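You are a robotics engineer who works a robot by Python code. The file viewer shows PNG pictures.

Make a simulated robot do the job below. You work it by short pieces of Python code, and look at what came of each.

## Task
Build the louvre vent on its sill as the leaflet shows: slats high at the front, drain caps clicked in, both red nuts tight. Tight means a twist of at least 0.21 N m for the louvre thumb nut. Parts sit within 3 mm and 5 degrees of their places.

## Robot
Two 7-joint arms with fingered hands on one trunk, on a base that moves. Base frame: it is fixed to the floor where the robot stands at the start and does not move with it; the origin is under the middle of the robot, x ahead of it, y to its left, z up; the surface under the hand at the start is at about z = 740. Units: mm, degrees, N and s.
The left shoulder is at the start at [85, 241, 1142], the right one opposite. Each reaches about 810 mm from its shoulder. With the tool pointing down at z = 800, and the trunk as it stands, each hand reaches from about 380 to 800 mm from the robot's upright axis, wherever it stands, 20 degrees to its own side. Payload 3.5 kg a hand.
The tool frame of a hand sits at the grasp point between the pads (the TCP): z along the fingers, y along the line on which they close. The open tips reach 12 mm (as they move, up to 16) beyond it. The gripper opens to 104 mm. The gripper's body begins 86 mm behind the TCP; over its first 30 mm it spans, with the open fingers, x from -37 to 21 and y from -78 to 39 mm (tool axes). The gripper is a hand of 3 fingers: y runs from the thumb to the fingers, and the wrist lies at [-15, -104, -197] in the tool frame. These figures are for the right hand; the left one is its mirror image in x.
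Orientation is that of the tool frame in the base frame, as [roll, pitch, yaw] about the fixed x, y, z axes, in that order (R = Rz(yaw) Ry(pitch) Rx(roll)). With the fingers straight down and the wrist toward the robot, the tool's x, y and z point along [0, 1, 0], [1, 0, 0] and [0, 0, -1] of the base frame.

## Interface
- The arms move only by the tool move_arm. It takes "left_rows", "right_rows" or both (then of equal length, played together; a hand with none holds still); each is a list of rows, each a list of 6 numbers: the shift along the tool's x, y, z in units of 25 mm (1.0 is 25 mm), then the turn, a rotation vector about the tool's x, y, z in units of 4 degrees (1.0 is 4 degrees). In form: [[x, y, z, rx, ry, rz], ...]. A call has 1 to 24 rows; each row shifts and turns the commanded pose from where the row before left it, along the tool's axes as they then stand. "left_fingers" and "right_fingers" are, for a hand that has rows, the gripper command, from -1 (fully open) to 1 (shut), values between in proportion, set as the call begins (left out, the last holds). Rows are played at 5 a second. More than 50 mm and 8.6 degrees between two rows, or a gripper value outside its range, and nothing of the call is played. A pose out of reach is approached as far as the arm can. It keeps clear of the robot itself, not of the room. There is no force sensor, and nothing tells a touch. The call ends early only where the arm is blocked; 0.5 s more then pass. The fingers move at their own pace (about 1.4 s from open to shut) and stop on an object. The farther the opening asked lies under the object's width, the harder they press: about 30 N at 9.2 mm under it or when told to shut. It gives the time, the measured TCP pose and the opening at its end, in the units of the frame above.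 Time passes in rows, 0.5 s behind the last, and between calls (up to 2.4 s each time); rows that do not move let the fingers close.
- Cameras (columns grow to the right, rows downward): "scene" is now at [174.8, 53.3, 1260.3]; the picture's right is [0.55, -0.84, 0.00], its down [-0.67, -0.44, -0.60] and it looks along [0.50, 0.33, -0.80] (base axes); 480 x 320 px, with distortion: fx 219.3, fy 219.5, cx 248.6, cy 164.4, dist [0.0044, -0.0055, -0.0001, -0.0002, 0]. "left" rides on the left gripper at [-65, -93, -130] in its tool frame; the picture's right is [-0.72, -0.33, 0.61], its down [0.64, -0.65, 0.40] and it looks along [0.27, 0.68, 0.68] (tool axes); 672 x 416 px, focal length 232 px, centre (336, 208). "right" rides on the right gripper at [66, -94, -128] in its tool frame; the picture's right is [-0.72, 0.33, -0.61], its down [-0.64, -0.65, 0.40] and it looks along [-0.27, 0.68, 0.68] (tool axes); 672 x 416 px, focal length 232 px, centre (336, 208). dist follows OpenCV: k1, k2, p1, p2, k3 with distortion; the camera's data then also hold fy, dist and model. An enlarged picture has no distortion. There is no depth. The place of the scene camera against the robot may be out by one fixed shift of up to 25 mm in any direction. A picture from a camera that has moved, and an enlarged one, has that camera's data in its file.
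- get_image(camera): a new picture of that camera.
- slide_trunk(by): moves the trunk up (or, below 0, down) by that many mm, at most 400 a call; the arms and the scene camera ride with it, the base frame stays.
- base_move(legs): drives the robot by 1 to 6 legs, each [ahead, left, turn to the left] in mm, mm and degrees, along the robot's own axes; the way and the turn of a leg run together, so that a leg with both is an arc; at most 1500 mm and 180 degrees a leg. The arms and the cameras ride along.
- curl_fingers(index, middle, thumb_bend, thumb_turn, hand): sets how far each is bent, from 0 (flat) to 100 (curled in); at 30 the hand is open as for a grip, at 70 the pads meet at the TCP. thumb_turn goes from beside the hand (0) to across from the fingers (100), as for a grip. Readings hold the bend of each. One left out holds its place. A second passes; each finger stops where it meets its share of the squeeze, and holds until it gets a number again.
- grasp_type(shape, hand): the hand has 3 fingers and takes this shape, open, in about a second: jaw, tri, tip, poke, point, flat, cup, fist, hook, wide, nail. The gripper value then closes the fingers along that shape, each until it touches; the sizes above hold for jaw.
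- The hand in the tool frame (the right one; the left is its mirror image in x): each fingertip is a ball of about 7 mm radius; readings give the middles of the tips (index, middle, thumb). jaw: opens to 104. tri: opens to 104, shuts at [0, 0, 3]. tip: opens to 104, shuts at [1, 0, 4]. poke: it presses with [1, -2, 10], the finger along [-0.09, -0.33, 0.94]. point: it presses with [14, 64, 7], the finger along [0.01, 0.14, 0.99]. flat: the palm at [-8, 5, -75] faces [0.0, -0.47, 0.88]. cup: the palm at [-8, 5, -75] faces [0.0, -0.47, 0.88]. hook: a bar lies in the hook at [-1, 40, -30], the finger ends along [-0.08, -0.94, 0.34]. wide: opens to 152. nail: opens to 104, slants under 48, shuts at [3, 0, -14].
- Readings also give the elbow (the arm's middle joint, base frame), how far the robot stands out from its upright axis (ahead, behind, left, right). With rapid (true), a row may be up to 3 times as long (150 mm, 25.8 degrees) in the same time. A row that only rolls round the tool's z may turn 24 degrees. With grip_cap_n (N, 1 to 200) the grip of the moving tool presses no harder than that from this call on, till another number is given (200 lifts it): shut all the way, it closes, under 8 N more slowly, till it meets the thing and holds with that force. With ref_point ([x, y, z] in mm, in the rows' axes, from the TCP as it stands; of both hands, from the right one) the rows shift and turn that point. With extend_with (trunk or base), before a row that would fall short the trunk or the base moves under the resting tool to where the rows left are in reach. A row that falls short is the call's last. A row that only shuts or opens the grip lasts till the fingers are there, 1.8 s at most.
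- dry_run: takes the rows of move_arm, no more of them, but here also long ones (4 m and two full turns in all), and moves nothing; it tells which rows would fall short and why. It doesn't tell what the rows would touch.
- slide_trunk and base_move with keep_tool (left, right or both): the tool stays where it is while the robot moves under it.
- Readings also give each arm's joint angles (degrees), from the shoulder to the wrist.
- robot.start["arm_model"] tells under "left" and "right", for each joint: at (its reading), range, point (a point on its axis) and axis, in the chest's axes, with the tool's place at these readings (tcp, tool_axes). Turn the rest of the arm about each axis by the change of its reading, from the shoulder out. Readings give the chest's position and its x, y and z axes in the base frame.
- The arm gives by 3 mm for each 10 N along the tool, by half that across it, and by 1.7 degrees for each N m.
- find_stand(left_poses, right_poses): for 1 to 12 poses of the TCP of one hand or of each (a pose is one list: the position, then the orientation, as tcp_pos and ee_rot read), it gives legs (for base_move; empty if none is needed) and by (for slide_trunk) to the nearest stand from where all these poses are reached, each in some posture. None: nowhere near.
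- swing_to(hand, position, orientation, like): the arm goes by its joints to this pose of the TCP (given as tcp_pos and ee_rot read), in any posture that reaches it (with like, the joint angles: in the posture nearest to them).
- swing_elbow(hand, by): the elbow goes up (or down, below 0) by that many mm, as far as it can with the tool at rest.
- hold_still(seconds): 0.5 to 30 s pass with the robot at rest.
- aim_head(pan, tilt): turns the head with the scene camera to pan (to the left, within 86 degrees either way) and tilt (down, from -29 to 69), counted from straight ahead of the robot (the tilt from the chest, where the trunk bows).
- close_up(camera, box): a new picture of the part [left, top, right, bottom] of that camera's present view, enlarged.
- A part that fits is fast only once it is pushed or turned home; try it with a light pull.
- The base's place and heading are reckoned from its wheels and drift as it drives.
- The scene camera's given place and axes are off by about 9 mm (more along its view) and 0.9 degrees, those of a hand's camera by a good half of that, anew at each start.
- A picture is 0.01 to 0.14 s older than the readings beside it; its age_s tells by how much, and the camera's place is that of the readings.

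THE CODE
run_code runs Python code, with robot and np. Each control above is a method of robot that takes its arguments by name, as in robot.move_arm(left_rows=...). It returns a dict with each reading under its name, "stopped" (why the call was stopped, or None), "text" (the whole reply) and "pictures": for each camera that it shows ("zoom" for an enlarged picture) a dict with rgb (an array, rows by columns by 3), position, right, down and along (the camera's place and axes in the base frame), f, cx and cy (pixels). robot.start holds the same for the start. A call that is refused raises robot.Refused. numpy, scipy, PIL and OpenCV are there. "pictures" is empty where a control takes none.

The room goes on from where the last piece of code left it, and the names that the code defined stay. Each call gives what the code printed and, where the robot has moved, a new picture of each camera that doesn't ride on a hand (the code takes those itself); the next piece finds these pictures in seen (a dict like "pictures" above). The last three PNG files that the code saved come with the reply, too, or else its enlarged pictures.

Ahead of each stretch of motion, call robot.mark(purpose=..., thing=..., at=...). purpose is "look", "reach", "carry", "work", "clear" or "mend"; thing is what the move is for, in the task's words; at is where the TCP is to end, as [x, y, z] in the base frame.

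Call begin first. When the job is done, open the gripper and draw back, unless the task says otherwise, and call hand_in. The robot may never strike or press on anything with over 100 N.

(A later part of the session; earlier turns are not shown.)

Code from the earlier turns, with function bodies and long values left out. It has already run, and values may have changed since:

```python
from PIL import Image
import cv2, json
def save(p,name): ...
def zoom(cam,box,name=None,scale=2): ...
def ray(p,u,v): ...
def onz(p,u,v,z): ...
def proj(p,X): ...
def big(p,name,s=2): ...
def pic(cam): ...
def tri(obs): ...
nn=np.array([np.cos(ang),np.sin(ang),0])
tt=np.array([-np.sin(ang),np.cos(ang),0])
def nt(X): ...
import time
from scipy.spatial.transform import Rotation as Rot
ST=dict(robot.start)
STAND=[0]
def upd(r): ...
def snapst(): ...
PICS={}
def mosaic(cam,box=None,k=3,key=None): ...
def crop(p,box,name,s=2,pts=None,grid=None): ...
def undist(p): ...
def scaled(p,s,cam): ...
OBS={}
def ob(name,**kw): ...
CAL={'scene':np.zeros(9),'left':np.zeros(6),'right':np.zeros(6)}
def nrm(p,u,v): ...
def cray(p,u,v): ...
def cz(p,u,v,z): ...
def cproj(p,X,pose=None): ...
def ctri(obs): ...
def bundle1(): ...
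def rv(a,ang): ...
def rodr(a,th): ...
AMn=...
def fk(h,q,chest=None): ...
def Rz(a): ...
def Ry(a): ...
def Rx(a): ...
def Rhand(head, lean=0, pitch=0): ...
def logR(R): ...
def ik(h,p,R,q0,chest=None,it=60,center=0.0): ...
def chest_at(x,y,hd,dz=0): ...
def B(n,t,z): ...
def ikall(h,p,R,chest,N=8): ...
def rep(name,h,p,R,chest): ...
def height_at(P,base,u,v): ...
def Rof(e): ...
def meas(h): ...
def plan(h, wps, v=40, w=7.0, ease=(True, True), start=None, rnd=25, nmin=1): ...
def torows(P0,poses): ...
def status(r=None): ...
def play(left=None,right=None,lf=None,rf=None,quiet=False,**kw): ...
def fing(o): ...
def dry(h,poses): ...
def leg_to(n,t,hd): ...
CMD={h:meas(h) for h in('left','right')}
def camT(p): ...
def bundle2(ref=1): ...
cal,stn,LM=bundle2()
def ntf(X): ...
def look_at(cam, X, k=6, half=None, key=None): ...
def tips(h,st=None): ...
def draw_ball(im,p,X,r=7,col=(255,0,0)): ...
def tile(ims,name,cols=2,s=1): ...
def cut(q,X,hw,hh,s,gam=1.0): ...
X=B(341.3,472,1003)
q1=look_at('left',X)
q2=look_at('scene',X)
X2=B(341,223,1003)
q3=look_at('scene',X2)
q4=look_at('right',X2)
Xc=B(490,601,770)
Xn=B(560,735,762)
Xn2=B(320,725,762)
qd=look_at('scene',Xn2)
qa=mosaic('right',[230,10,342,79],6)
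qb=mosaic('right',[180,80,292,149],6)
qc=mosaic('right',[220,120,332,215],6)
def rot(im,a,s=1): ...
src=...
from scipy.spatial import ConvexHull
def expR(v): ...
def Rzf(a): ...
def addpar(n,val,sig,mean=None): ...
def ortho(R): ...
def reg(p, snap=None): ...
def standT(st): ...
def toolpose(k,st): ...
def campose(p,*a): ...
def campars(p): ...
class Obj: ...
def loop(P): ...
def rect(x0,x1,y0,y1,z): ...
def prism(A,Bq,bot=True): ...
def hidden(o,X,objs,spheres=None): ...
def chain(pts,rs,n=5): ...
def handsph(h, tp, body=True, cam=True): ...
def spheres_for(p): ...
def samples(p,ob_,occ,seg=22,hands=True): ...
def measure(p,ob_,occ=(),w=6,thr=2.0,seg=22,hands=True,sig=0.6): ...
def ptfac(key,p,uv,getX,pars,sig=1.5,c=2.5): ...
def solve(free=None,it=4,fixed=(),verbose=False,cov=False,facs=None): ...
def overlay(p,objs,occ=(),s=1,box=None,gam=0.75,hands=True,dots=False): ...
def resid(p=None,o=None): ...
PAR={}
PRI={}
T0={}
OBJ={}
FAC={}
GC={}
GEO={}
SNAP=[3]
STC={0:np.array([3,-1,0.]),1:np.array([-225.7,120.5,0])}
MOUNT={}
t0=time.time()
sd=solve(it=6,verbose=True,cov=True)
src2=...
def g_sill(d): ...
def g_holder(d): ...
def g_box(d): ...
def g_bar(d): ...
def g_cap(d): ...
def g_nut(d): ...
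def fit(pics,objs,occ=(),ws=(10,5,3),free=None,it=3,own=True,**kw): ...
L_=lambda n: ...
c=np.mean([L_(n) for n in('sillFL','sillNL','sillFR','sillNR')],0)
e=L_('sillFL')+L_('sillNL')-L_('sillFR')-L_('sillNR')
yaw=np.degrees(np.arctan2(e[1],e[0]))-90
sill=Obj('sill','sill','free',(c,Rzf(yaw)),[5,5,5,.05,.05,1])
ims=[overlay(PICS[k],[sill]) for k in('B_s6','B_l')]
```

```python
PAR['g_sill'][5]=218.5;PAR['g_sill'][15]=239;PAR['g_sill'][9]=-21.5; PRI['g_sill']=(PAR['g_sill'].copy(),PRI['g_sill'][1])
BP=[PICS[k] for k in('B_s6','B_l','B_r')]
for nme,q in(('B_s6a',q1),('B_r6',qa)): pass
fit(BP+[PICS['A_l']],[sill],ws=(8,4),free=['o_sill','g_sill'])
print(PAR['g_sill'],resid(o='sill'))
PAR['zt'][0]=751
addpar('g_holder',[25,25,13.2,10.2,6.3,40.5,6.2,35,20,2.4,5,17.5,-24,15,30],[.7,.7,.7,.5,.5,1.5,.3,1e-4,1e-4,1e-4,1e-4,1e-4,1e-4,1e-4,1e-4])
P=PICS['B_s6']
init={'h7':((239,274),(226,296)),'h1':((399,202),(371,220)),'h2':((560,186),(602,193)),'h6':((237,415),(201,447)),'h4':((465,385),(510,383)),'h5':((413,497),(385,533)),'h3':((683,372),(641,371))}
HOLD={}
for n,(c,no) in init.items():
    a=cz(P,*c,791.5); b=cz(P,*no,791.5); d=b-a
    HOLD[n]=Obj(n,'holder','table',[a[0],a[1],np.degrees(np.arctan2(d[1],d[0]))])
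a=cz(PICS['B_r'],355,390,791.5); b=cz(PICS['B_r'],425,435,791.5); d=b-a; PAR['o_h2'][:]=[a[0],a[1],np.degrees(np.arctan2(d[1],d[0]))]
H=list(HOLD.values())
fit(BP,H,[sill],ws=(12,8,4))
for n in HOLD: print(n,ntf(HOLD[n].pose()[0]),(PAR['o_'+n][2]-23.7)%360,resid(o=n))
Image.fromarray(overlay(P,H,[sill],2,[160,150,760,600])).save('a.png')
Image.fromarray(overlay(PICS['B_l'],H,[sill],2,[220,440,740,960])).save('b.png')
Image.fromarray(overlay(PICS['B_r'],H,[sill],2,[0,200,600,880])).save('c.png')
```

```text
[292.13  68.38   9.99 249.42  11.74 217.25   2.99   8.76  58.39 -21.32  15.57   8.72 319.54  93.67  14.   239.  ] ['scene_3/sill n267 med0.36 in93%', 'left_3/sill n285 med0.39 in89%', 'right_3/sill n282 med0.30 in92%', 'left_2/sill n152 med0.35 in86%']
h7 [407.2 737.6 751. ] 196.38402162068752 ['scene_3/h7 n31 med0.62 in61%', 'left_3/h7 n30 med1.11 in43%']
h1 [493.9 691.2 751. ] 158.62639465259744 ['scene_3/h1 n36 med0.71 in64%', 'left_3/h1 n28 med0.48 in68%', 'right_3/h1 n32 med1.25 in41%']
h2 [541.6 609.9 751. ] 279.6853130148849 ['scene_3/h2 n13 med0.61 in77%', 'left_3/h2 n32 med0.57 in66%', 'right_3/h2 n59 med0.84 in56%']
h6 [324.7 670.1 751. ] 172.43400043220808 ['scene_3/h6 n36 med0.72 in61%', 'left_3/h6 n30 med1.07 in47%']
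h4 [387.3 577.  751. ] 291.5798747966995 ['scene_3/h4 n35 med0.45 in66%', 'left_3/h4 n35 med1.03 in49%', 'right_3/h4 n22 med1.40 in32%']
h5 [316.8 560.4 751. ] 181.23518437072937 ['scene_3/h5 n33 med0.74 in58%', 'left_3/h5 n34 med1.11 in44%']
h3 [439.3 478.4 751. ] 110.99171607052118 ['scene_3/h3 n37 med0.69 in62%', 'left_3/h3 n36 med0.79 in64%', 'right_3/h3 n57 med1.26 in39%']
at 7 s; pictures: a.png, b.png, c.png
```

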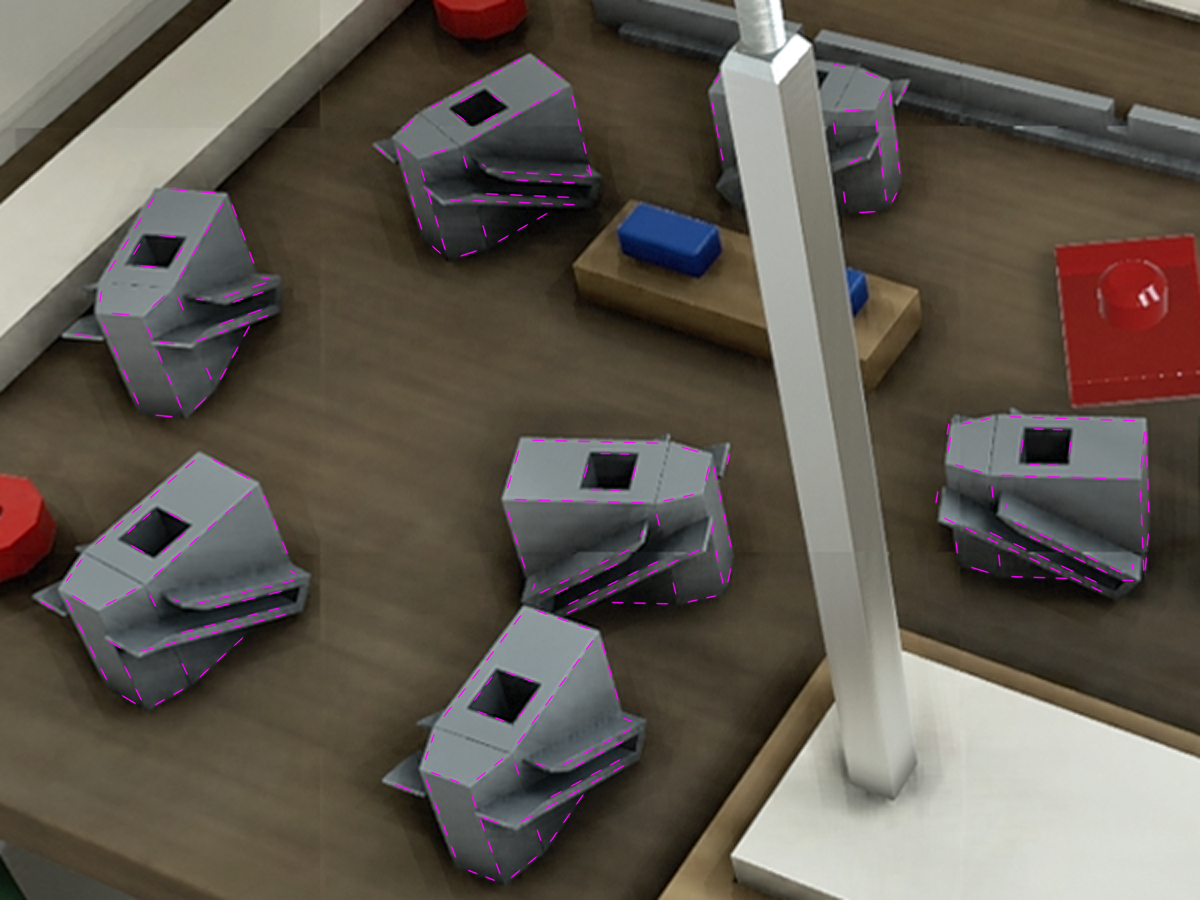

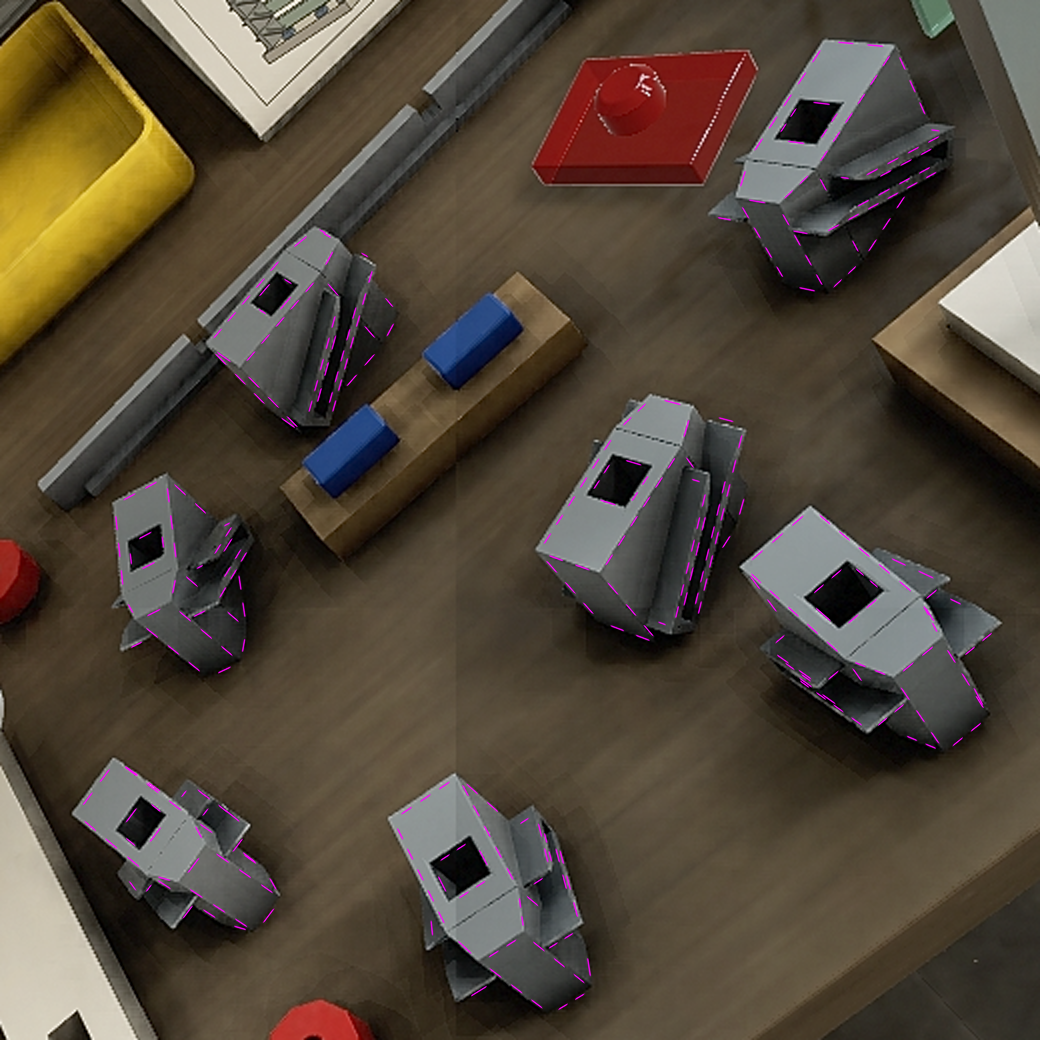

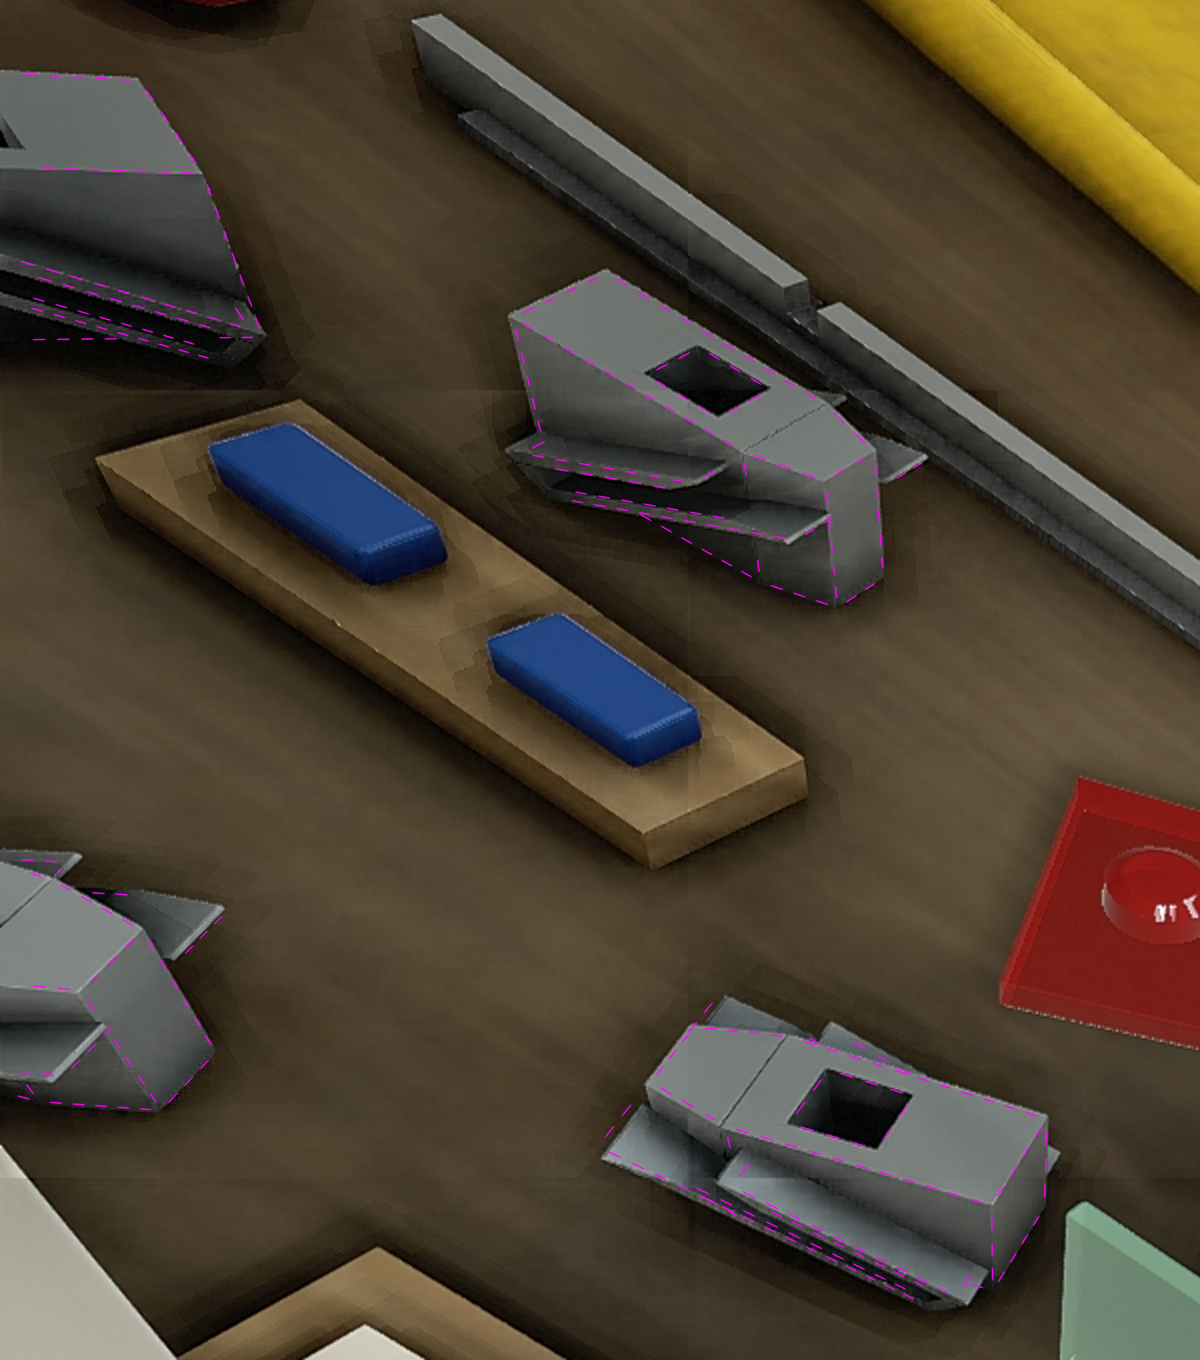

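```python
PAR['g_holder'][7:]=[35,20.5,2.2,4.8,18.3,-26.5,15,28.5]
PRI['g_holder']=(PAR['g_holder'].copy(),np.array([.7,.7,.7,.5,.5,1.5,.3,1.5,1,.5,.7,.7,1.5,1.5,1.5]))
addpar('g_cblock',[30,98,14],[2,2,2]); c=(L_('cbNL')+L_('cbFR'))/2
cblock=Obj('cblock','cblock','table',[c[0],c[1],23.5])
addpar('g_cap',[12.5,26,9,8,15,9],[1,1,1,1e-4,1e-4,1e-4])
Pr=PICS['B_r']
CAPS={}
for n,uv in(('capA',(160,443)),('capB',(296,537))):
    X=cz(Pr,*uv,774); CAPS[n]=Obj(n,'cap','free',(X-[0,0,9],Rzf(23.5)),[5,5,3,.05,.05,2])
addpar('g_nut',[14.5,5,17,7,4],[1,2,2,1e-4,1e-4])
NUTS={}
for n,uv in(('nutF',(152,407)),('nutB',(398,141))):
    X=cz(P,*uv,768); NUTS[n]=Obj(n,'nut','table',[X[0],X[1],0],[20,20,40])
addpar('g_bar',[36,292,14,249.4,12.4,12.4],[2,2,2,1,.6,.6])
a=cz(P,137,305,765);b=cz(P,394,73,765); c=(a+b)/2; d=b-a; print(np.linalg.norm(d))
bar=Obj('bar','bar','table',[c[0],c[1],np.degrees(np.arctan2(d[1],d[0]))-90])
addpar('g_slat',[4,226,70],[.5,2,2])
SL={}
for i in range(5):
    SL[i]=Obj('slat%d'%(i+1),'slat','free',(B(434+33.3*i,317.5,758.7),Rzf(23.6)),[4,4,3,.1,1,1])
for o in NUTS.values():
    best=[]
    for a in range(0,36,6):
        PAR[o.pn][2]=a; v0=PAR[o.pn].copy(); fit(BP,[o],H+[sill],ws=(5,3),seg=12); r=np.concatenate([f['f']() for k,f in FAC.items() if k[0]=='e' and f['o']==o.name]); best.append(((abs(r)<.8).sum(),PAR[o.pn].copy())); PAR[o.pn][:]=v0
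    PAR[o.pn][:]=max(best,key=lambda x:x[0])[1]
OTH=[cblock,bar]+list(CAPS.values())+list(NUTS.values())
ALL=[sill]+H+OTH
fit(BP,OTH,ALL,ws=(8,4),free=[o.pn for o in OTH]+['g_cblock','g_cap','g_nut','g_bar'],seg=14)
fit(BP+[PICS['A_l']],list(SL.values()),ALL,ws=(10,6,3),free=[o.pn for o in SL.values()]+['g_slat'],seg=30)
ALL+=list(SL.values())
for rep_ in range(2):
    for p in BP+[PICS['A_l']]:
        for o in ALL: measure(p,o,ALL,w=3,seg=20)
    sd=solve(it=3,verbose=True,cov=True)
for k in PAR:
    if k[:2] in('ca','g_','zt','d_','st'): print(k,PAR[k],sd.get(k))
for o in ALL: print(o.name,ntf(o.pose()[0]),(Rot.from_matrix(o.pose()[1]).as_euler('xyz',degrees=True)-[0,0,23.7]).round(1))
Image.fromarray(overlay(P,ALL,[],1.5,[60,30,900,600])).save('a.png')
Image.fromarray(overlay(PICS['B_r'],ALL,[],1,[0,0,1300,1200])).save('c.png')
```

```text
249.71908643287253
cost 828.1 step 2.362
cost 488.9 step 0.603
cost 430.3 step 0.276
cost 414.4 step 0.669
cost 400.5 step 0.249
cost 395.9 step 0.104
cal_scene [ 0.29 -0.26  0.13  0.45 -1.93  0.17  5.27  9.67 17.5 ] [0.09 0.15 0.15 1.58 3.24 3.63 2.31 2.39 4.86]
cal_left [-0.06 -0.34  0.07  0.88 -2.92  0.96] [0.13 0.1  0.13 1.75 1.66 1.35]
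cal_right [-0.03  0.05  0.26 -0.96  2.49  3.47] [0.13 0.11 0.14 1.42 1.42 1.43]
stand0 [-3.61  4.02  0.2 ] [1.56 1.55 0.08]
zt [750.23] [1.05]
d_scene_2 [-0.02  0.17 -0.07  0.01  0.02  0.04] [0.86 0.87 0.83 0.11 0.1  0.1 ]
d_left_2 [ 0.29 -0.24  0.16  0.05 -0.   -0.02] [0.55 0.54 0.45 0.06 0.07 0.07]
d_right_2 [-0.18  0.07  0.06  0.02  0.01  0.03] [0.55 0.55 0.55 0.08 0.08 0.08]
d_scene_0 [-0.21  0.11  0.23 -0.01  0.01  0.02] [0.81 0.81 0.84 0.09 0.09 0.1 ]
d_scene_1 [-0.1   0.19 -0.01  0.01  0.04  0.02] [0.85 0.85 0.85 0.11 0.1  0.11]
d_scene_3 [ 0.49 -0.24 -0.07  0.02 -0.06 -0.08] [0.79 0.79 0.78 0.09 0.09 0.09]
d_left_3 [-0.45  0.09 -0.19 -0.03 -0.03  0.02] [0.54 0.54 0.45 0.06 0.07 0.07]
d_right_3 [ 0.27  0.01 -0.16 -0.01 -0.02 -0.04] [0.55 0.54 0.55 0.08 0.08 0.08]
g_sill [292.39  68.29   9.91 249.59  11.72 217.02   3.07   8.75  58.5  -21.36  15.6    8.75 319.78  93.61  14.   239.  ] [0.67 0.17 0.13 0.57 0.04 0.51 0.16 0.12 0.14 0.07 0.11 0.07 0.73 0.23 0.   5.  ]
g_holder [ 25.32  25.3   13.75  10.73   6.85  40.41   6.3   35.1   20.17   2.87   4.97  18.55 -26.25  17.54  28.35] [0.09 0.09 0.24 0.04 0.05 0.14 0.04 0.15 0.14 0.07 0.1  0.07 0.15 0.18 0.16]
g_cblock [31.15 97.49 13.07] [0.15 0.26 0.18]
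g_cap [13.36 26.79  9.47  8.   15.    9.  ] [0.12 0.14 0.17 0.   0.   0.  ]
g_nut [14.72  5.46 17.26  7.    4.  ] [0.05 0.24 0.22 0.   0.  ]
g_bar [ 38.98 292.32  15.26 249.44  12.74  12.71] [0.22 0.68 0.15 0.59 0.24 0.23]
g_slat [  3.39 226.13  68.97] [0.07 0.52 0.38]
sill [339.7 347.5 779.1] [-0.   0.  -0.2]
h7 [407.5 738.  750.2] [   0.     0.  -162.9]
h1 [494.4 691.3 750.2] [   0.     0.  -201.3]
h2 [542.5 610.2 750.2] [  0.    0.  -80.5]
h6 [325.2 670.5 750.2] [   0.     0.  -186.7]
h4 [388.  577.3 750.2] [  0.    0.  -68.7]
h5 [317.3 560.6 750.2] [   0.    0. -178.]
h3 [440.2 478.7 750.2] [  0.    0.  111.8]
cblock [486.5 600.4 750.2] [ 0.   0.  -0.3]
bar [507.8 798.6 750.2] [  0.    0.  -90.3]
capA [486.7 624.8 764.2] [ 0.  -0.  -0.4]
capB [486.5 576.2 764.1] [-0.  -0.  -0.6]
nutF [325.5 735.1 750.2] [ 0.   0.  -9.9]
nutB [567.5 748.9 750.2] [0. 0. 1.]
slat1 [435.3 317.7 760.2] [-0.  -1.3 -0.1]
slat2 [466.4 317.6 759.4] [-0.   0.9 -0.1]
slat3 [500.3 317.5 759.5] [0. 0. 0.]
slat4 [532.3 317.4 759.1] [ 0.   1.2 -0. ]
slat5 [566.7 317.4 759.4] [ 0.   0.1 -0.1]
at 7 s; pictures: a.png, c.png
```

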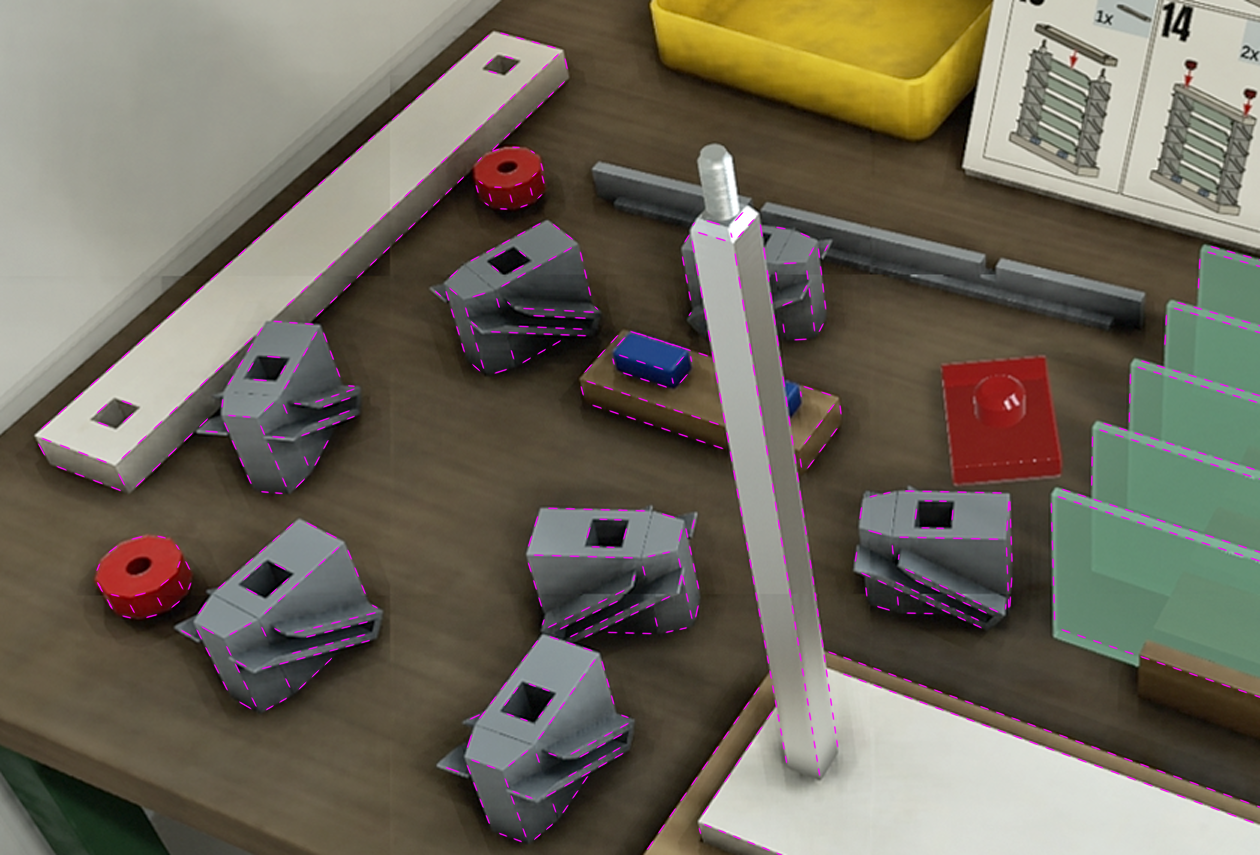

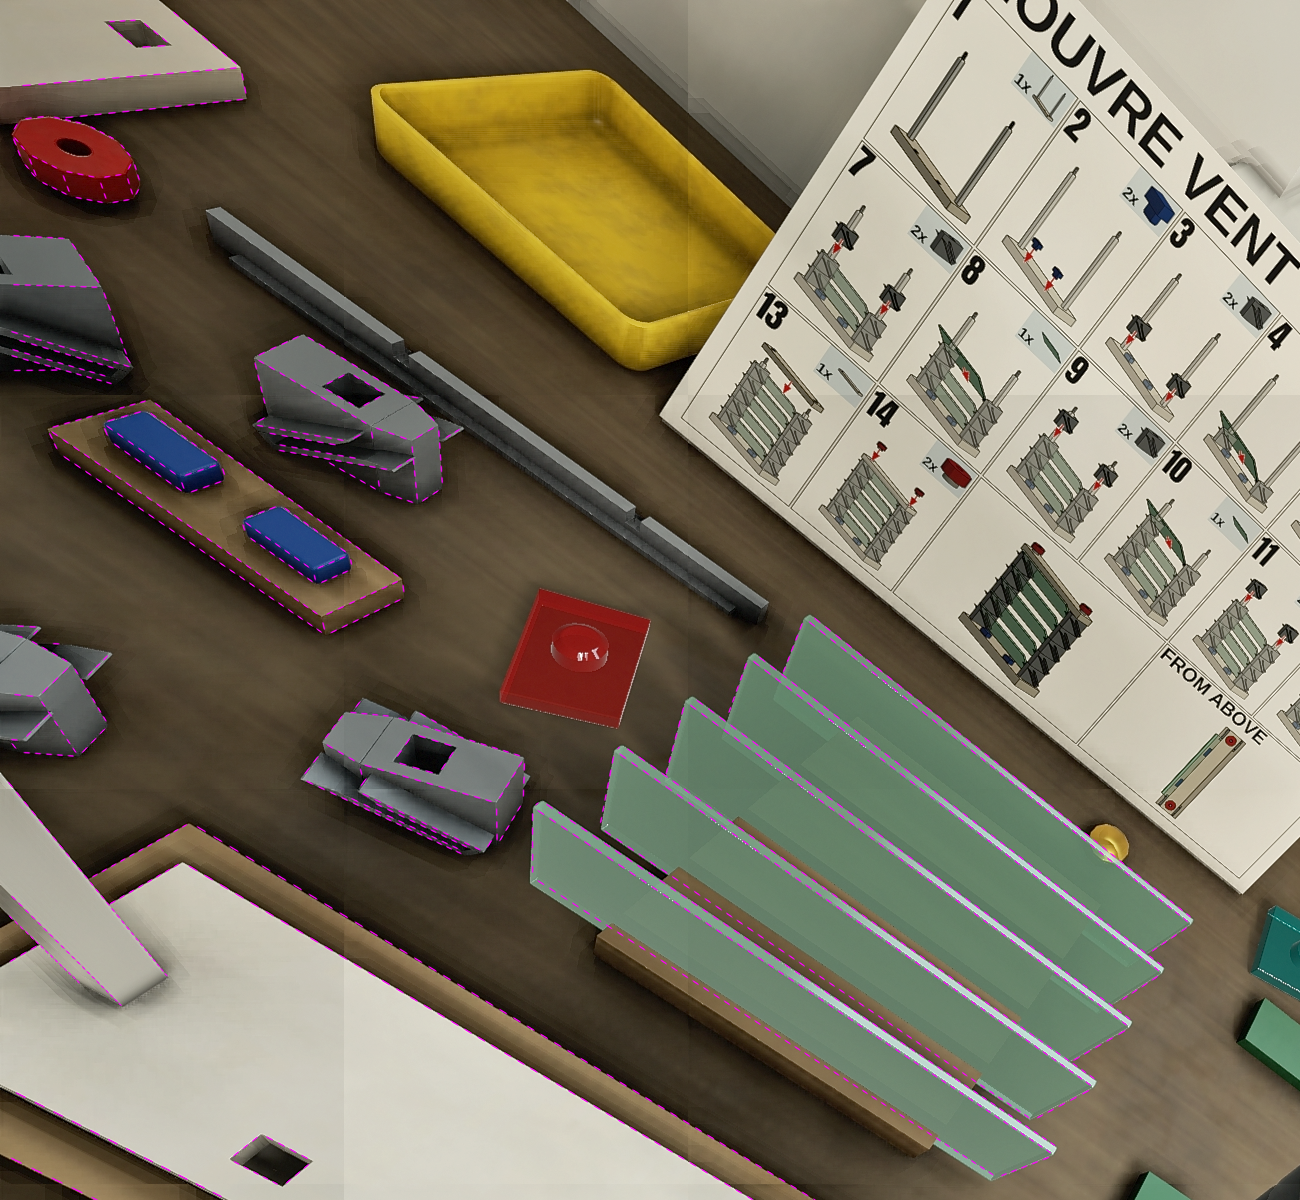

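```python
NOM=np.array([[6.2,58.8,3.1],[-11.2,59.3,3.8],[0,-59.4,2.4]])
def nomtips(h): return NOM*([1,1,1] if h=='right' else [-1,1,1])
def wtips(h,tp=None):
    k='d_%s_%d'%(h,SNAP[0]); o,R=toolpose(k,STAND[0]); return o+(nomtips(h) if tp is None else np.array(tp))@R.T
ims=[];TQ={}
for h in('left','right'):
    T=wtips(h); row=[]
    for j,X in enumerate((T[:2],T[2:])):
        q=look_at(h,X,6); TQ[h,j]=q; im=q['rgb'].copy()
        for x in X: draw_ball(im,q,x)
        print(h,j,cproj(q,X))
        row.append(im[:416,:672])
    ims.append(np.hstack(row))
Image.fromarray(np.vstack(ims)).save('a.png')
row=[]
for j,X in enumerate((wtips('left')[:2],wtips('right')[:2],wtips('right')[2:])):
    q=look_at('scene',X,6); TQ['scene',j]=q; im=q['rgb'].copy()
    for x in X: draw_ball(im,q,x)
    print(j,cproj(q,X))
    row.append(im[80:240,140:340])
tile(row,'b.png',3,2.4)
```

```text
left 0 [[374.39 171.33]
 [297.61 244.67]]
left 1 [[336. 208.]]
right 0 [[296.39 170.65]
 [375.61 245.35]]
right 1 [[336. 208.]]
0 [[258.16 166.39]
 [221.84 153.61]]
1 [[210.34 153.65]
 [269.66 166.35]]
2 [[240. 160.]]
at 7 s; pictures: a.png, b.png
```

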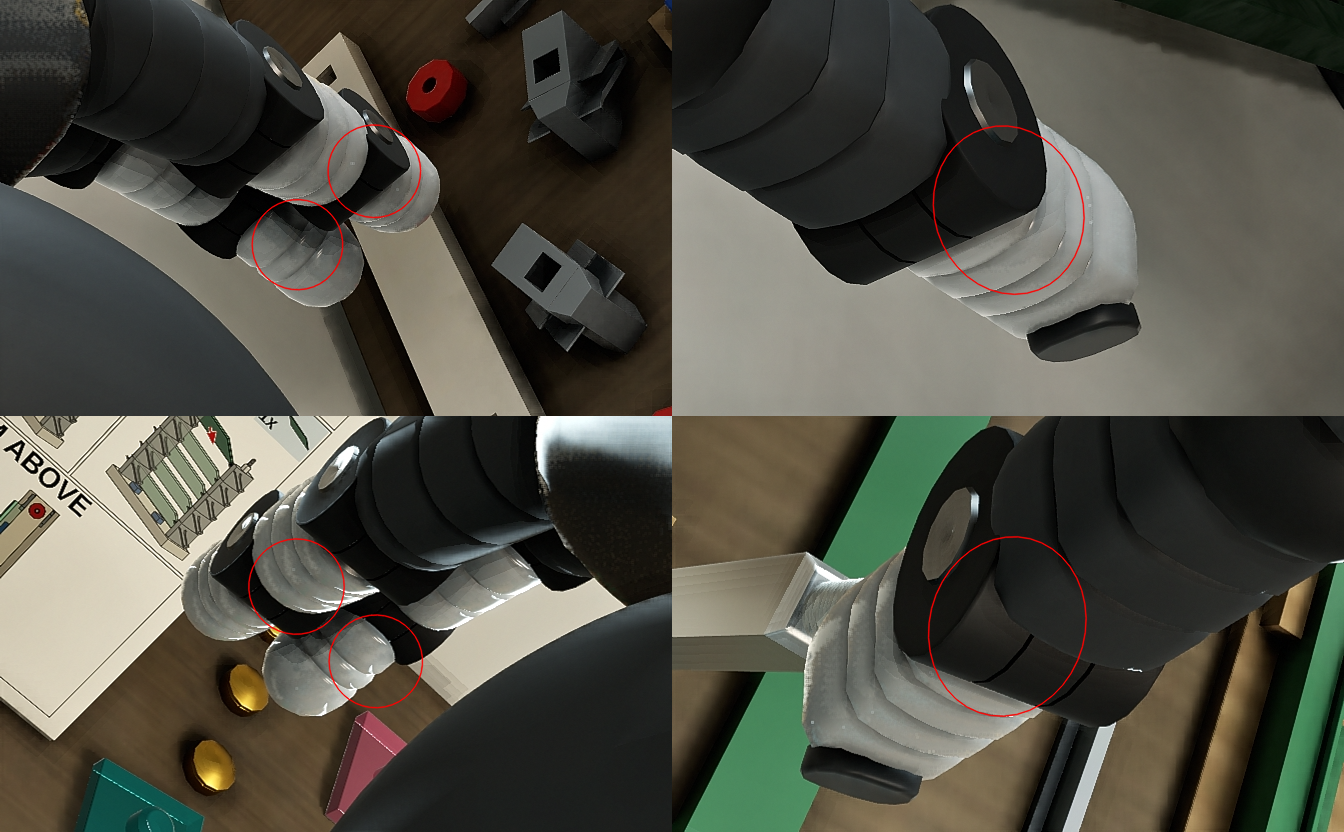

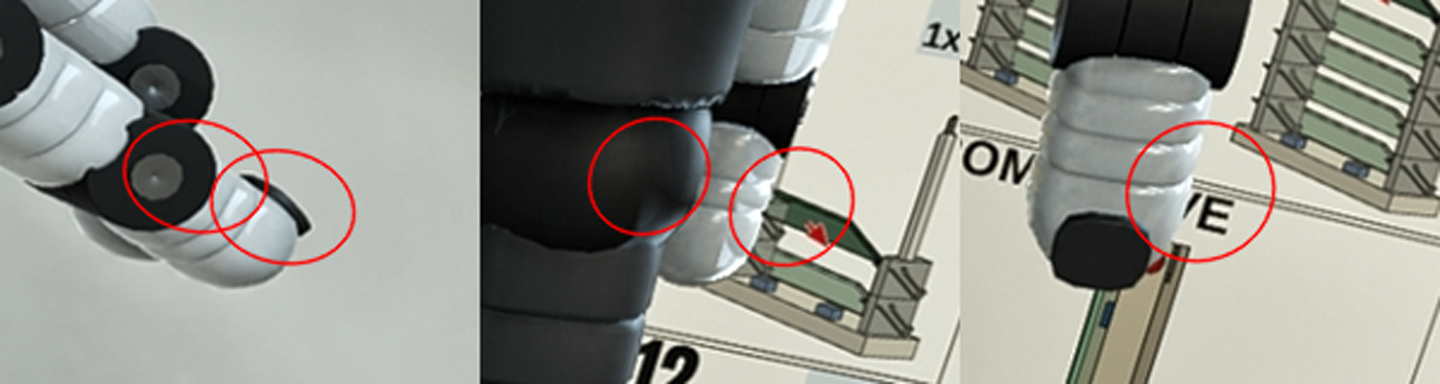

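```python
def tipfac(q,h,i,uv,tp,sigmm=0.8):
    k='d_%s_%d'%(h,q['snap']); st=q['stand']; tp=np.array(tp,float)
    def gx():
        o,R=toolpose(k,st); return o+R@tp
    o,R=campose(q); sc=q['f']/((gx()-o)@R[:,2])
    ptfac(('t',id(q),h,i),q,uv,gx,[k],sig=sigmm*sc,c=3)
for (c,j),h,i,uv,s in [(('left',0),'left',0,(394,187),.8),(('left',0),'left',1,(318,261),.8),(('right',0),'right',0,(229,178),.8),(('right',0),'right',1,(309,254),.8),
    (('scene',0),'left',0,(237.9,175),1.2),(('scene',1),'right',1,(236.7,174.2),1.0),(('scene',2),'right',2,(201.7,171.7),1.2),(('left',1),'left',2,(390,262),1.5),(('right',1),'right',2,(206,296),1.5)]:
    tipfac(TQ[c,j],h,i,uv,nomtips(h)[i],s)
for h in('left','right'): PRI['cal_'+h]=(np.zeros(6),np.array([.45]*3+[4.5]*3))
sd=solve(it=8,verbose=True,cov=True)
for k in PAR:
    if k[:2] in('ca','g_','zt','d_','st'): print(k,PAR[k],sd.get(k))
for k,f in FAC.items():
    if k[0]=='t': print(f['p']['cam'],k[2:],(f['f']()*f['w']).round(1))
for o in ALL: print(o.name,ntf(o.pose()[0]),end='; ')
```

```text
cost 492.9 step 5.246
cost 447.6 step 2.363
cost 441.9 step 1.373
cost 439.0 step 0.933
cost 436.3 step 0.605
cost 434.1 step 0.36
cost 432.7 step 0.197
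cost 431.8 step 0.102
cal_scene [ 0.28 -0.16  0.24  0.88 -2.74  1.04  5.48  5.46 22.4 ] [0.09 0.12 0.12 1.58 3.23 3.63 1.78 1.81 4.7 ]
cal_left [ 0.   -0.26  0.16  0.38 -0.3  -2.61] [0.1  0.08 0.1  0.8  0.8  0.72]
cal_right [-0.12  0.06  0.38 -6.47  6.94 -1.14] [0.11 0.1  0.1  0.59 0.79 0.7 ]
stand0 [-0.74  2.44  0.21] [1.15 1.07 0.08]
zt [750.56] [0.82]
d_scene_2 [-0.04  0.08  0.    0.    0.02  0.02] [0.86 0.87 0.83 0.11 0.1  0.1 ]
d_left_2 [ 0.41 -0.58  0.35  0.05 -0.   -0.03] [0.54 0.54 0.43 0.06 0.07 0.07]
d_right_2 [-0.26  0.44 -0.02  0.06  0.03  0.03] [0.55 0.55 0.55 0.08 0.08 0.08]
d_scene_0 [-0.25  0.13  0.28 -0.    0.01  0.02] [0.81 0.81 0.84 0.09 0.09 0.1 ]
d_scene_1 [-0.08  0.15  0.03  0.01  0.04  0.01] [0.85 0.86 0.85 0.11 0.1  0.11]
d_scene_3 [ 0.5  -0.15 -0.2   0.01 -0.05 -0.06] [0.79 0.79 0.78 0.09 0.09 0.09]
d_left_3 [-0.34 -0.51  0.07 -0.03 -0.03  0.01] [0.52 0.53 0.44 0.06 0.07 0.07]
d_right_3 [-0.9   0.86 -0.66 -0.04 -0.03 -0.03] [0.53 0.51 0.51 0.08 0.08 0.08]
g_sill [294.72  68.83   9.98 251.59  11.81 218.7    3.07   8.84  58.97 -21.54  15.72   8.82 322.31  94.36  14.   239.  ] [0.45 0.13 0.13 0.39 0.04 0.36 0.16 0.12 0.1  0.05 0.1  0.07 0.5  0.17 0.   5.  ]
g_holder [ 25.52  25.49  13.86  10.81   6.9   40.72   6.35  35.13  20.33   2.9    5.01  18.69 -26.45  17.72  28.61] [0.08 0.08 0.24 0.04 0.05 0.13 0.04 0.15 0.13 0.07 0.1  0.06 0.14 0.19 0.15]
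g_cblock [31.39 98.24 13.18] [0.14 0.21 0.17]
g_cap [13.46 26.99  9.55  8.   15.    9.  ] [0.12 0.13 0.17 0.   0.   0.  ]
g_nut [14.83  5.52 17.41  7.    4.  ] [0.05 0.24 0.22 0.   0.  ]
g_bar [ 39.27 294.43  15.4  251.14  12.82  12.79] [0.21 0.5  0.15 0.45 0.24 0.23]
g_slat [  3.41 227.88  69.52] [0.07 0.36 0.35]
left ('left', 0) [-0.7  1.7]
left ('left', 1) [-0.9  1.5]
right ('right', 0) [ 2.  -0.3]
right ('right', 1) [ 2.3 -0.5]
scene ('left', 0) [3.  1.2]
scene ('right', 1) [1.6 1.9]
scene ('right', 2) [1.4 0.8]
left ('left', 2) [-1.7 -1.3]
right ('right', 2) [ 2.2 -4. ]
sill [343.6 343.5 779.6]; h7 [412.9 736.9 750.6]; h1 [500.3 689.6 750.6]; h2 [548.5 607.7 750.6]; h6 [329.8 669.1 750.6]; h4 [392.8 574.9 750.6]; h5 [321.5 558.4 750.6]; h3 [445.1 475.4 750.6]; cblock [492.1 598.  750.6]; bar [514.  797.7 750.6]; capA [492.3 622.6 764.6]; capB [492.1 573.6 764.5]; nutF [330.2 734.2 750.6]; nutB [574.  747.4 750.6]; slat1 [439.9 313.2 760.5]; slat2 [471.1 313.1 759.7]; slat3 [505.3 312.9 759.9]; slat4 [537.5 312.7 759.5]; slat5 [572.1 312.7 759.7];
at 7 s; pictures: none, as the robot has not moved
```

```python
P=PICS['B_s']; zt=PAR['zt'][0]
print('bench NL',ntf(cz(P,319,553,zt)),'FL',ntf(cz(P,615,293,zt)),'edge',ntf(cz(P,600,672,zt)))
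print('skirt bottom',ntf(cz(P,400,940,0)),ntf(cz(P,480,835,0)))
c=cz(P,615,293,zt); print('leaf TL',ntf(ctri([('B_s',(757,162)),('B_l',(64,179))])[0]),ntf(L_('leafL')),ntf(L_('leafR')),'rack',ntf(L_('rackNL')))
# wall corner line, seen from two cameras
print('corner',ntf(ctri([('B_s',(615,291)),('B_l',(58,632))])[0]))
for k,(u,v) in (('B_s',(575,20)),('B_s',(600,200))):
    o,d=cray(PICS[k],u,v); print('wall corner bearing',np.degrees(np.arctan2(d@tt,d@nn)),ntf(o))
o,d=cray(PICS['s0'],190/3,215/3); print(np.degrees(np.arctan2(d@tt,d@nn)),ntf(o))
print('rail',ntf(cz(PICS['B_s6'],456,143,zt+15)),ntf(cz(PICS['B_s6'],822,228,zt+15)),'tray',ntf(cz(PICS['B_s6'],497,38,zt+25)),ntf(cz(PICS['B_s6'],675,88,zt+25)),'red tile',ntf(cz(PICS['B_s6'],727,297,zt+20)))
q=mosaic('left',[300,190,412,290],6); save(q,'a.png')
q=mosaic('scene',[90,140,170,215],6); big(q,'b.png',2)
```

```text
bench NL [268.4 846.5 750.6] FL [871.1 847.  750.6] edge [267.4 494.  750.6]
skirt bottom [ 25.3 872.2   0. ] [208.2 856.6   0. ]
leaf TL [ 815.8  570.6 1009.4] [665.3 570.6 756.9] [664.1 161.9 756.4] rack [429.7 392.3 773.1]
corner [871.6 846.9 751.9]
wall corner bearing 35.62916008216383 [  41.7  247.2 1296.3]
wall corner bearing 35.88777572967707 [  41.7  247.2 1296.3]
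51.75058498074129 [ 191.8  -15.6 1283.8]
rail [590.  713.7 765.6] [606.5 462.  765.6] tray [693.4 744.8 775.6] [689.  602.3 775.6] red tile [524.5 487.6 770.6]
at 7 s; pictures: a.png, b.png
```

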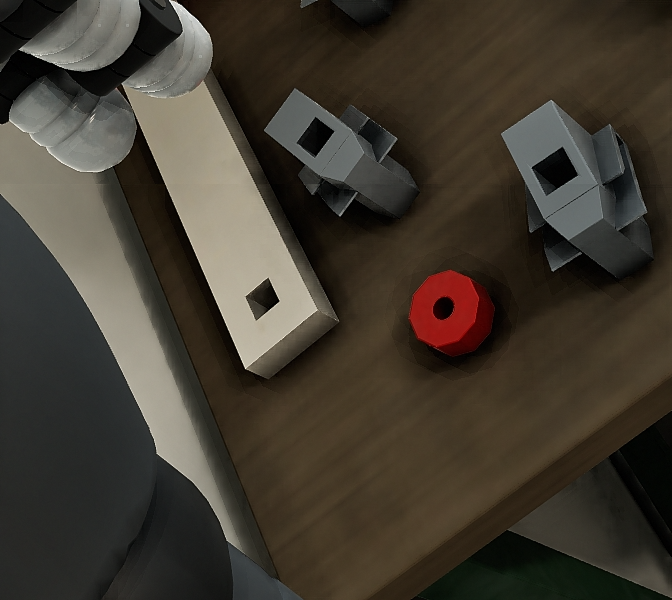

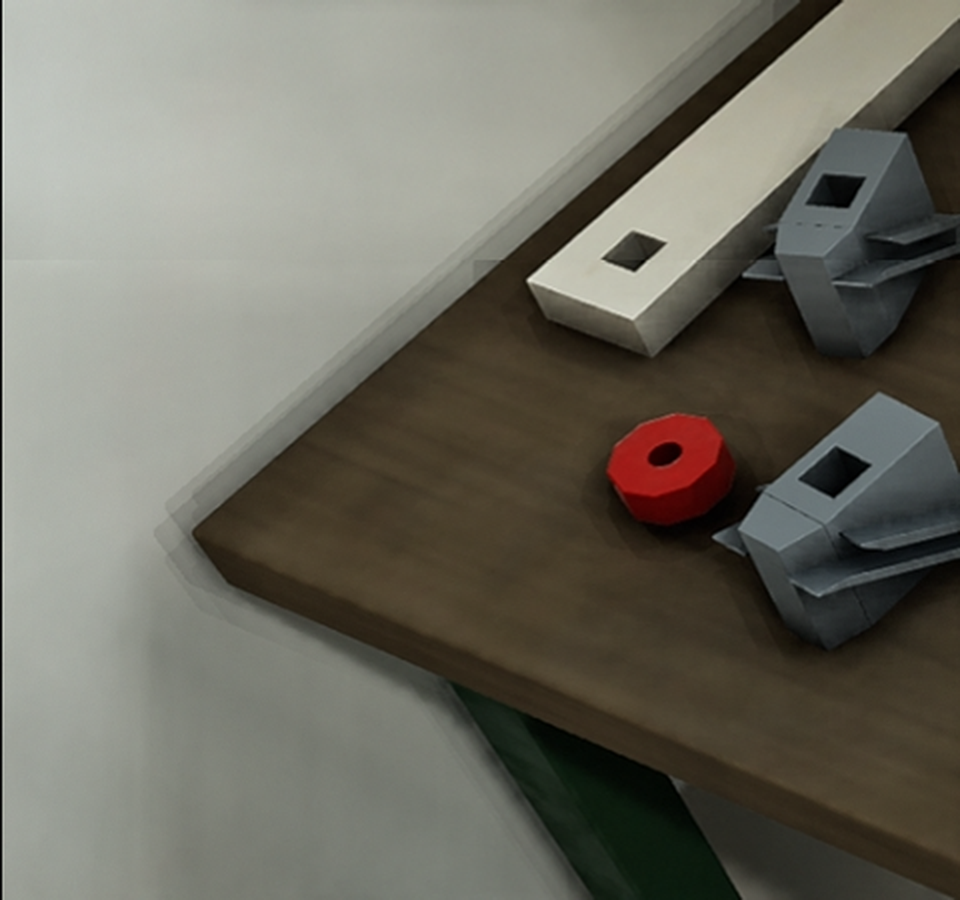

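```python
src3=r'''
RB=Rzf(23.7)
def bbox(n0,n1,t0,t1,z0,z1): return (B((n0+n1)/2,(t0+t1)/2,(z0+z1)/2),RB,np.array([n1-n0,t1-t0,z1-z0])/2)
def obox(o,lo,hi):
    p,R=o.pose(); lo=np.array(lo,float);hi=np.array(hi,float); return (p+R@((lo+hi)/2),R,(hi-lo)/2)
def obstacles():
    zt=PAR['zt'][0]; S=PAR['g_sill'][3]/2
    O={'table':bbox(267,875,-1000,847,zt-30,zt),'wall':bbox(-1500,900,852,1000,0,2500),'back':bbox(872,1000,-1500,900,0,2500),'wsill':bbox(820,900,-1500,620,900,1000),
       'sill':obox(sill,[-35,-148,-10],[35,148,0]),'board':obox(sill,[-47,-161,-29],[47,161,-10]),
       'postL':obox(sill,[-6,S-6,0],[6,S+6,241]),'postR':obox(sill,[-6,-S-6,0],[6,-S+6,241]),'rail':bbox(583,613,460,716,zt,zt+16),'tray':bbox(685,790,595,750,zt,zt+28),'tile':bbox(495,555,458,518,zt,zt+22),
       'rack':bbox(428,585,232,394,zt,zt+24)}
    a=np.degrees(np.arctan2(150,253)); O['leaf']=(B(740+3,366,883-2),RB@Ry(a),np.array([4,205,148.]))
    for o in PRESENT:
        g=o.geo
        if g=='holder': O[o.name]=obox(o,[-25.5,-11,0],[25.5,11,41]); O[o.name+'_rib']=obox(o,[-26,-19,0],[26,19,31])
        elif g in('slat','bar','cblock','cap'):
            d=PAR['g_'+g]; O[o.name]=obox(o,[-d[0]/2,-d[1]/2,0],[d[0]/2,d[1]/2,d[2]])
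        elif g=='nut': O[o.name]=obox(o,[-14,-14,0],[14,14,17.5])
    O.update(EXTRA); return O
def boxd(C,b):
    q=abs((C-b[0])@b[1])-b[2]; return np.linalg.norm(np.maximum(q,0),axis=1)+np.minimum(q.max(1),0)
def jawtips(h,o):
    s=1 if h=='right' else -1; z=3.5+5*np.sin(np.pi*min(o,104)/104)
    return np.array([[6*s,o/2+7,z],[-11*s,o/2+7,z],[0,-o/2-7.5,z-1]])
def W2O(p,R):
    t,Rs=standT(STAND[0]); return Rs.T@(np.asarray(p)-t),Rs.T@R
def O2W(p,R):
    t,Rs=standT(STAND[0]); return Rs@np.asarray(p)+t,Rs@R
def check(h,poses,o,held=None,skip=(),q0=None,lim=25,show=True,chest=None,start=None,center=0.15):
    O=obstacles(); C0,r0=handsph(h,jawtips(h,o) if np.isscalar(o) else o); lab=['finger']*30+['thumb']*20+['body']*20+['wrist']*8+['cam']*2
    q=np.array(ST[h+'_joint angles'] if q0 is None else q0,float); best={}; prev=start or CMD[h]; info=[]
    oh='left' if h=='right' else 'right'; Co,ro=handsph(oh,ST[oh+'_fingertips']); Co=CMD[oh][0]+Co@CMD[oh][1].T
    t,Rs=standT(STAND[0]); Co=Co@Rs.T+t
    for i,(p,R) in enumerate(poses):
        q,e,pts=ik(h,p,R,q,chest,it=8,center=center)
        if e>2: q,e,pts=ik(h,p,R,q,chest,it=30)
        m=AMn[h]; mg=np.minimum(q-m['rng'][:,0],m['rng'][:,1]-q); info.append((e,mg.min(),mg.argmin()+1))
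        ca,ra=chain([pts[5],pts[4],pts[3],pts[1]],[48,45,58,58],6)
        for s in(.5,1):
            pp=prev[0]*(1-s)+p*s; Rr=prev[1]@expR(s*np.degrees(logR(prev[1].T@R)))
            C=[pp+C0@Rr.T];r=[r0];L=list(lab)
            if s==1: C.append(np.array(ca)); r.append(np.array(ra)); L+=['forearm']*12+['upper']*6
            if held is not None: C.append(pp+held@Rr.T); r.append(np.zeros(len(held))); L+=['held']*len(held)
            C=np.vstack(C)@Rs.T+t; r=np.concatenate(r)
            for n,b in O.items():
                if n in skip or n.split('_')[0] in skip: continue
                d=boxd(C,b)-r; j=d.argmin()
                if d[j]<best.get(n,(1e9,))[0]: best[n]=(d[j],L[j],i)
            d=np.linalg.norm(C[:,None]-Co[None],axis=2)-r[:,None]-ro[None]; j=d.min(1).argmin()
            if d.min()<best.get('otherhand',(1e9,))[0]: best['otherhand']=(d.min(),L[j],i)
        prev=(p,R)
    if show:
        info=np.array(info); j=info[:,1].argmin()
        print('%s %d rows; ikerr %.1f; margin %.0f (j%d row %d); q %s elb %s;'%(h,len(poses),info[:,0].max(),info[j,1],info[j,2],j,q.round().astype(int).tolist(),nt(pts[3]).astype(int).tolist()),', '.join('%s %.0f(%s,%d)'%(n,*v) for n,v in sorted(best.items(),key=lambda x:x[1][0]) if v[0]<lim))
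    return q,best
_upd0=upd
def upd(r):
    for k,v in r.items():
        if k not in('pictures','text'): ST[k]=v
    SNAP[0]+=1; LOG.append(dict(snap=SNAP[0],stand=STAND[0],st=snapst())); return r
def shot(cam,X,k=6,half=3,key=None):
    q=reg(look_at(cam,X,k,half,key)); return q
def ensure(h):
    k='d_%s_%d'%(h,SNAP[0])
    if k not in PAR:
        p=robot.close_up(camera=h,box=[0,0,112,69])['pictures']['zoom']; q=dict(p); q.update(cam=h,stand=STAND[0],st=snapst()); reg(q)
    return k
def tool(h): return toolpose(ensure(h),STAND[0])
def corners(o,pad=0):
    p,R=o.pose(); return np.vstack([np.array(v,float) for v in o.g()['parts']])@R.T+p
def bxy(p,objs,pad=25):
    uv=cproj(p,np.vstack([corners(o) for o in objs])); return [*(uv.min(0)-pad),*(uv.max(0)+pad)]
def ang(R): return (Rot.from_matrix(RB.T@R).as_euler('xyz',degrees=True)).round(2)
'''
open('lib3.py','w').write(src3); LOG=[];EXTRA={}; exec(src3)
PRESENT=[o for o in ALL if o is not sill]
for h in('left','right'): CMD[h]=(T0['d_%s_3'%h][0].copy(),Rhand(23.4))
print(CMD)
HD=Rot.from_matrix(sill.pose()[1]).as_euler('xyz',degrees=True)[2]; print(HD)
cb=CAPS['capB'].pose()[0]
path=plan('left',[(B(330,640,930),Rhand(HD)),(cb+[0,0,60],Rhand(HD))])
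q,_=check('left',path,30,lim=60); print(dry('left',path))
p2=plan('left',[(cb+[0,0,13],None)],start=path[-1]); check('left',p2,28,q0=q,start=path[-1],lim=40)
```

```text
{'left': (array([-133.23,  679.09, 1058.11]), array([[-0.4 ,  0.92,  0.  ],
       [ 0.92,  0.4 ,  0.  ],
       [ 0.  ,  0.  , -1.  ]])), 'right': (array([ 255.67,  377.58, 1096.32]), array([[-0.4 ,  0.92,  0.  ],
       [ 0.92,  0.4 ,  0.  ],
       [ 0.  ,  0.  , -1.  ]]))}
23.315438401166116
left 13 rows; ikerr 0.0; margin 2 (j1 row 12); q [-64, 138, 33, 74, 90, -18, 41] elb [162, 627, 1183]; postL 21(cam,11), h2 29(finger,12), h2_rib 33(finger,12), capB 38(finger,12), capA 44(finger,12), cblock 46(finger,12), h4 51(thumb,11), h4_rib 54(thumb,11), wall 56(forearm,5), table 59(finger,12), tile 59(finger,12)
every row is in reach
left fingertips at the last pose, as now bent (base frame): [[276.0, 740.0, 822.0], [270.0, 756.0, 821.0], [166.0, 699.0, 823.0]]
left 3 rows; ikerr 15.0; margin 2 (j1 row 0); q [-64, 145, 19, 74, 64, -6, 77] elb [179, 603, 1184]; h2_rib -1(finger,2), cblock 1(finger,2), h2 3(finger,2), capB 7(finger,2), table 12(finger,2), capA 21(finger,2), postL 27(cam,0), h4_rib 31(thumb,2), h4 34(thumb,2)
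at 7 s; pictures: scene
```

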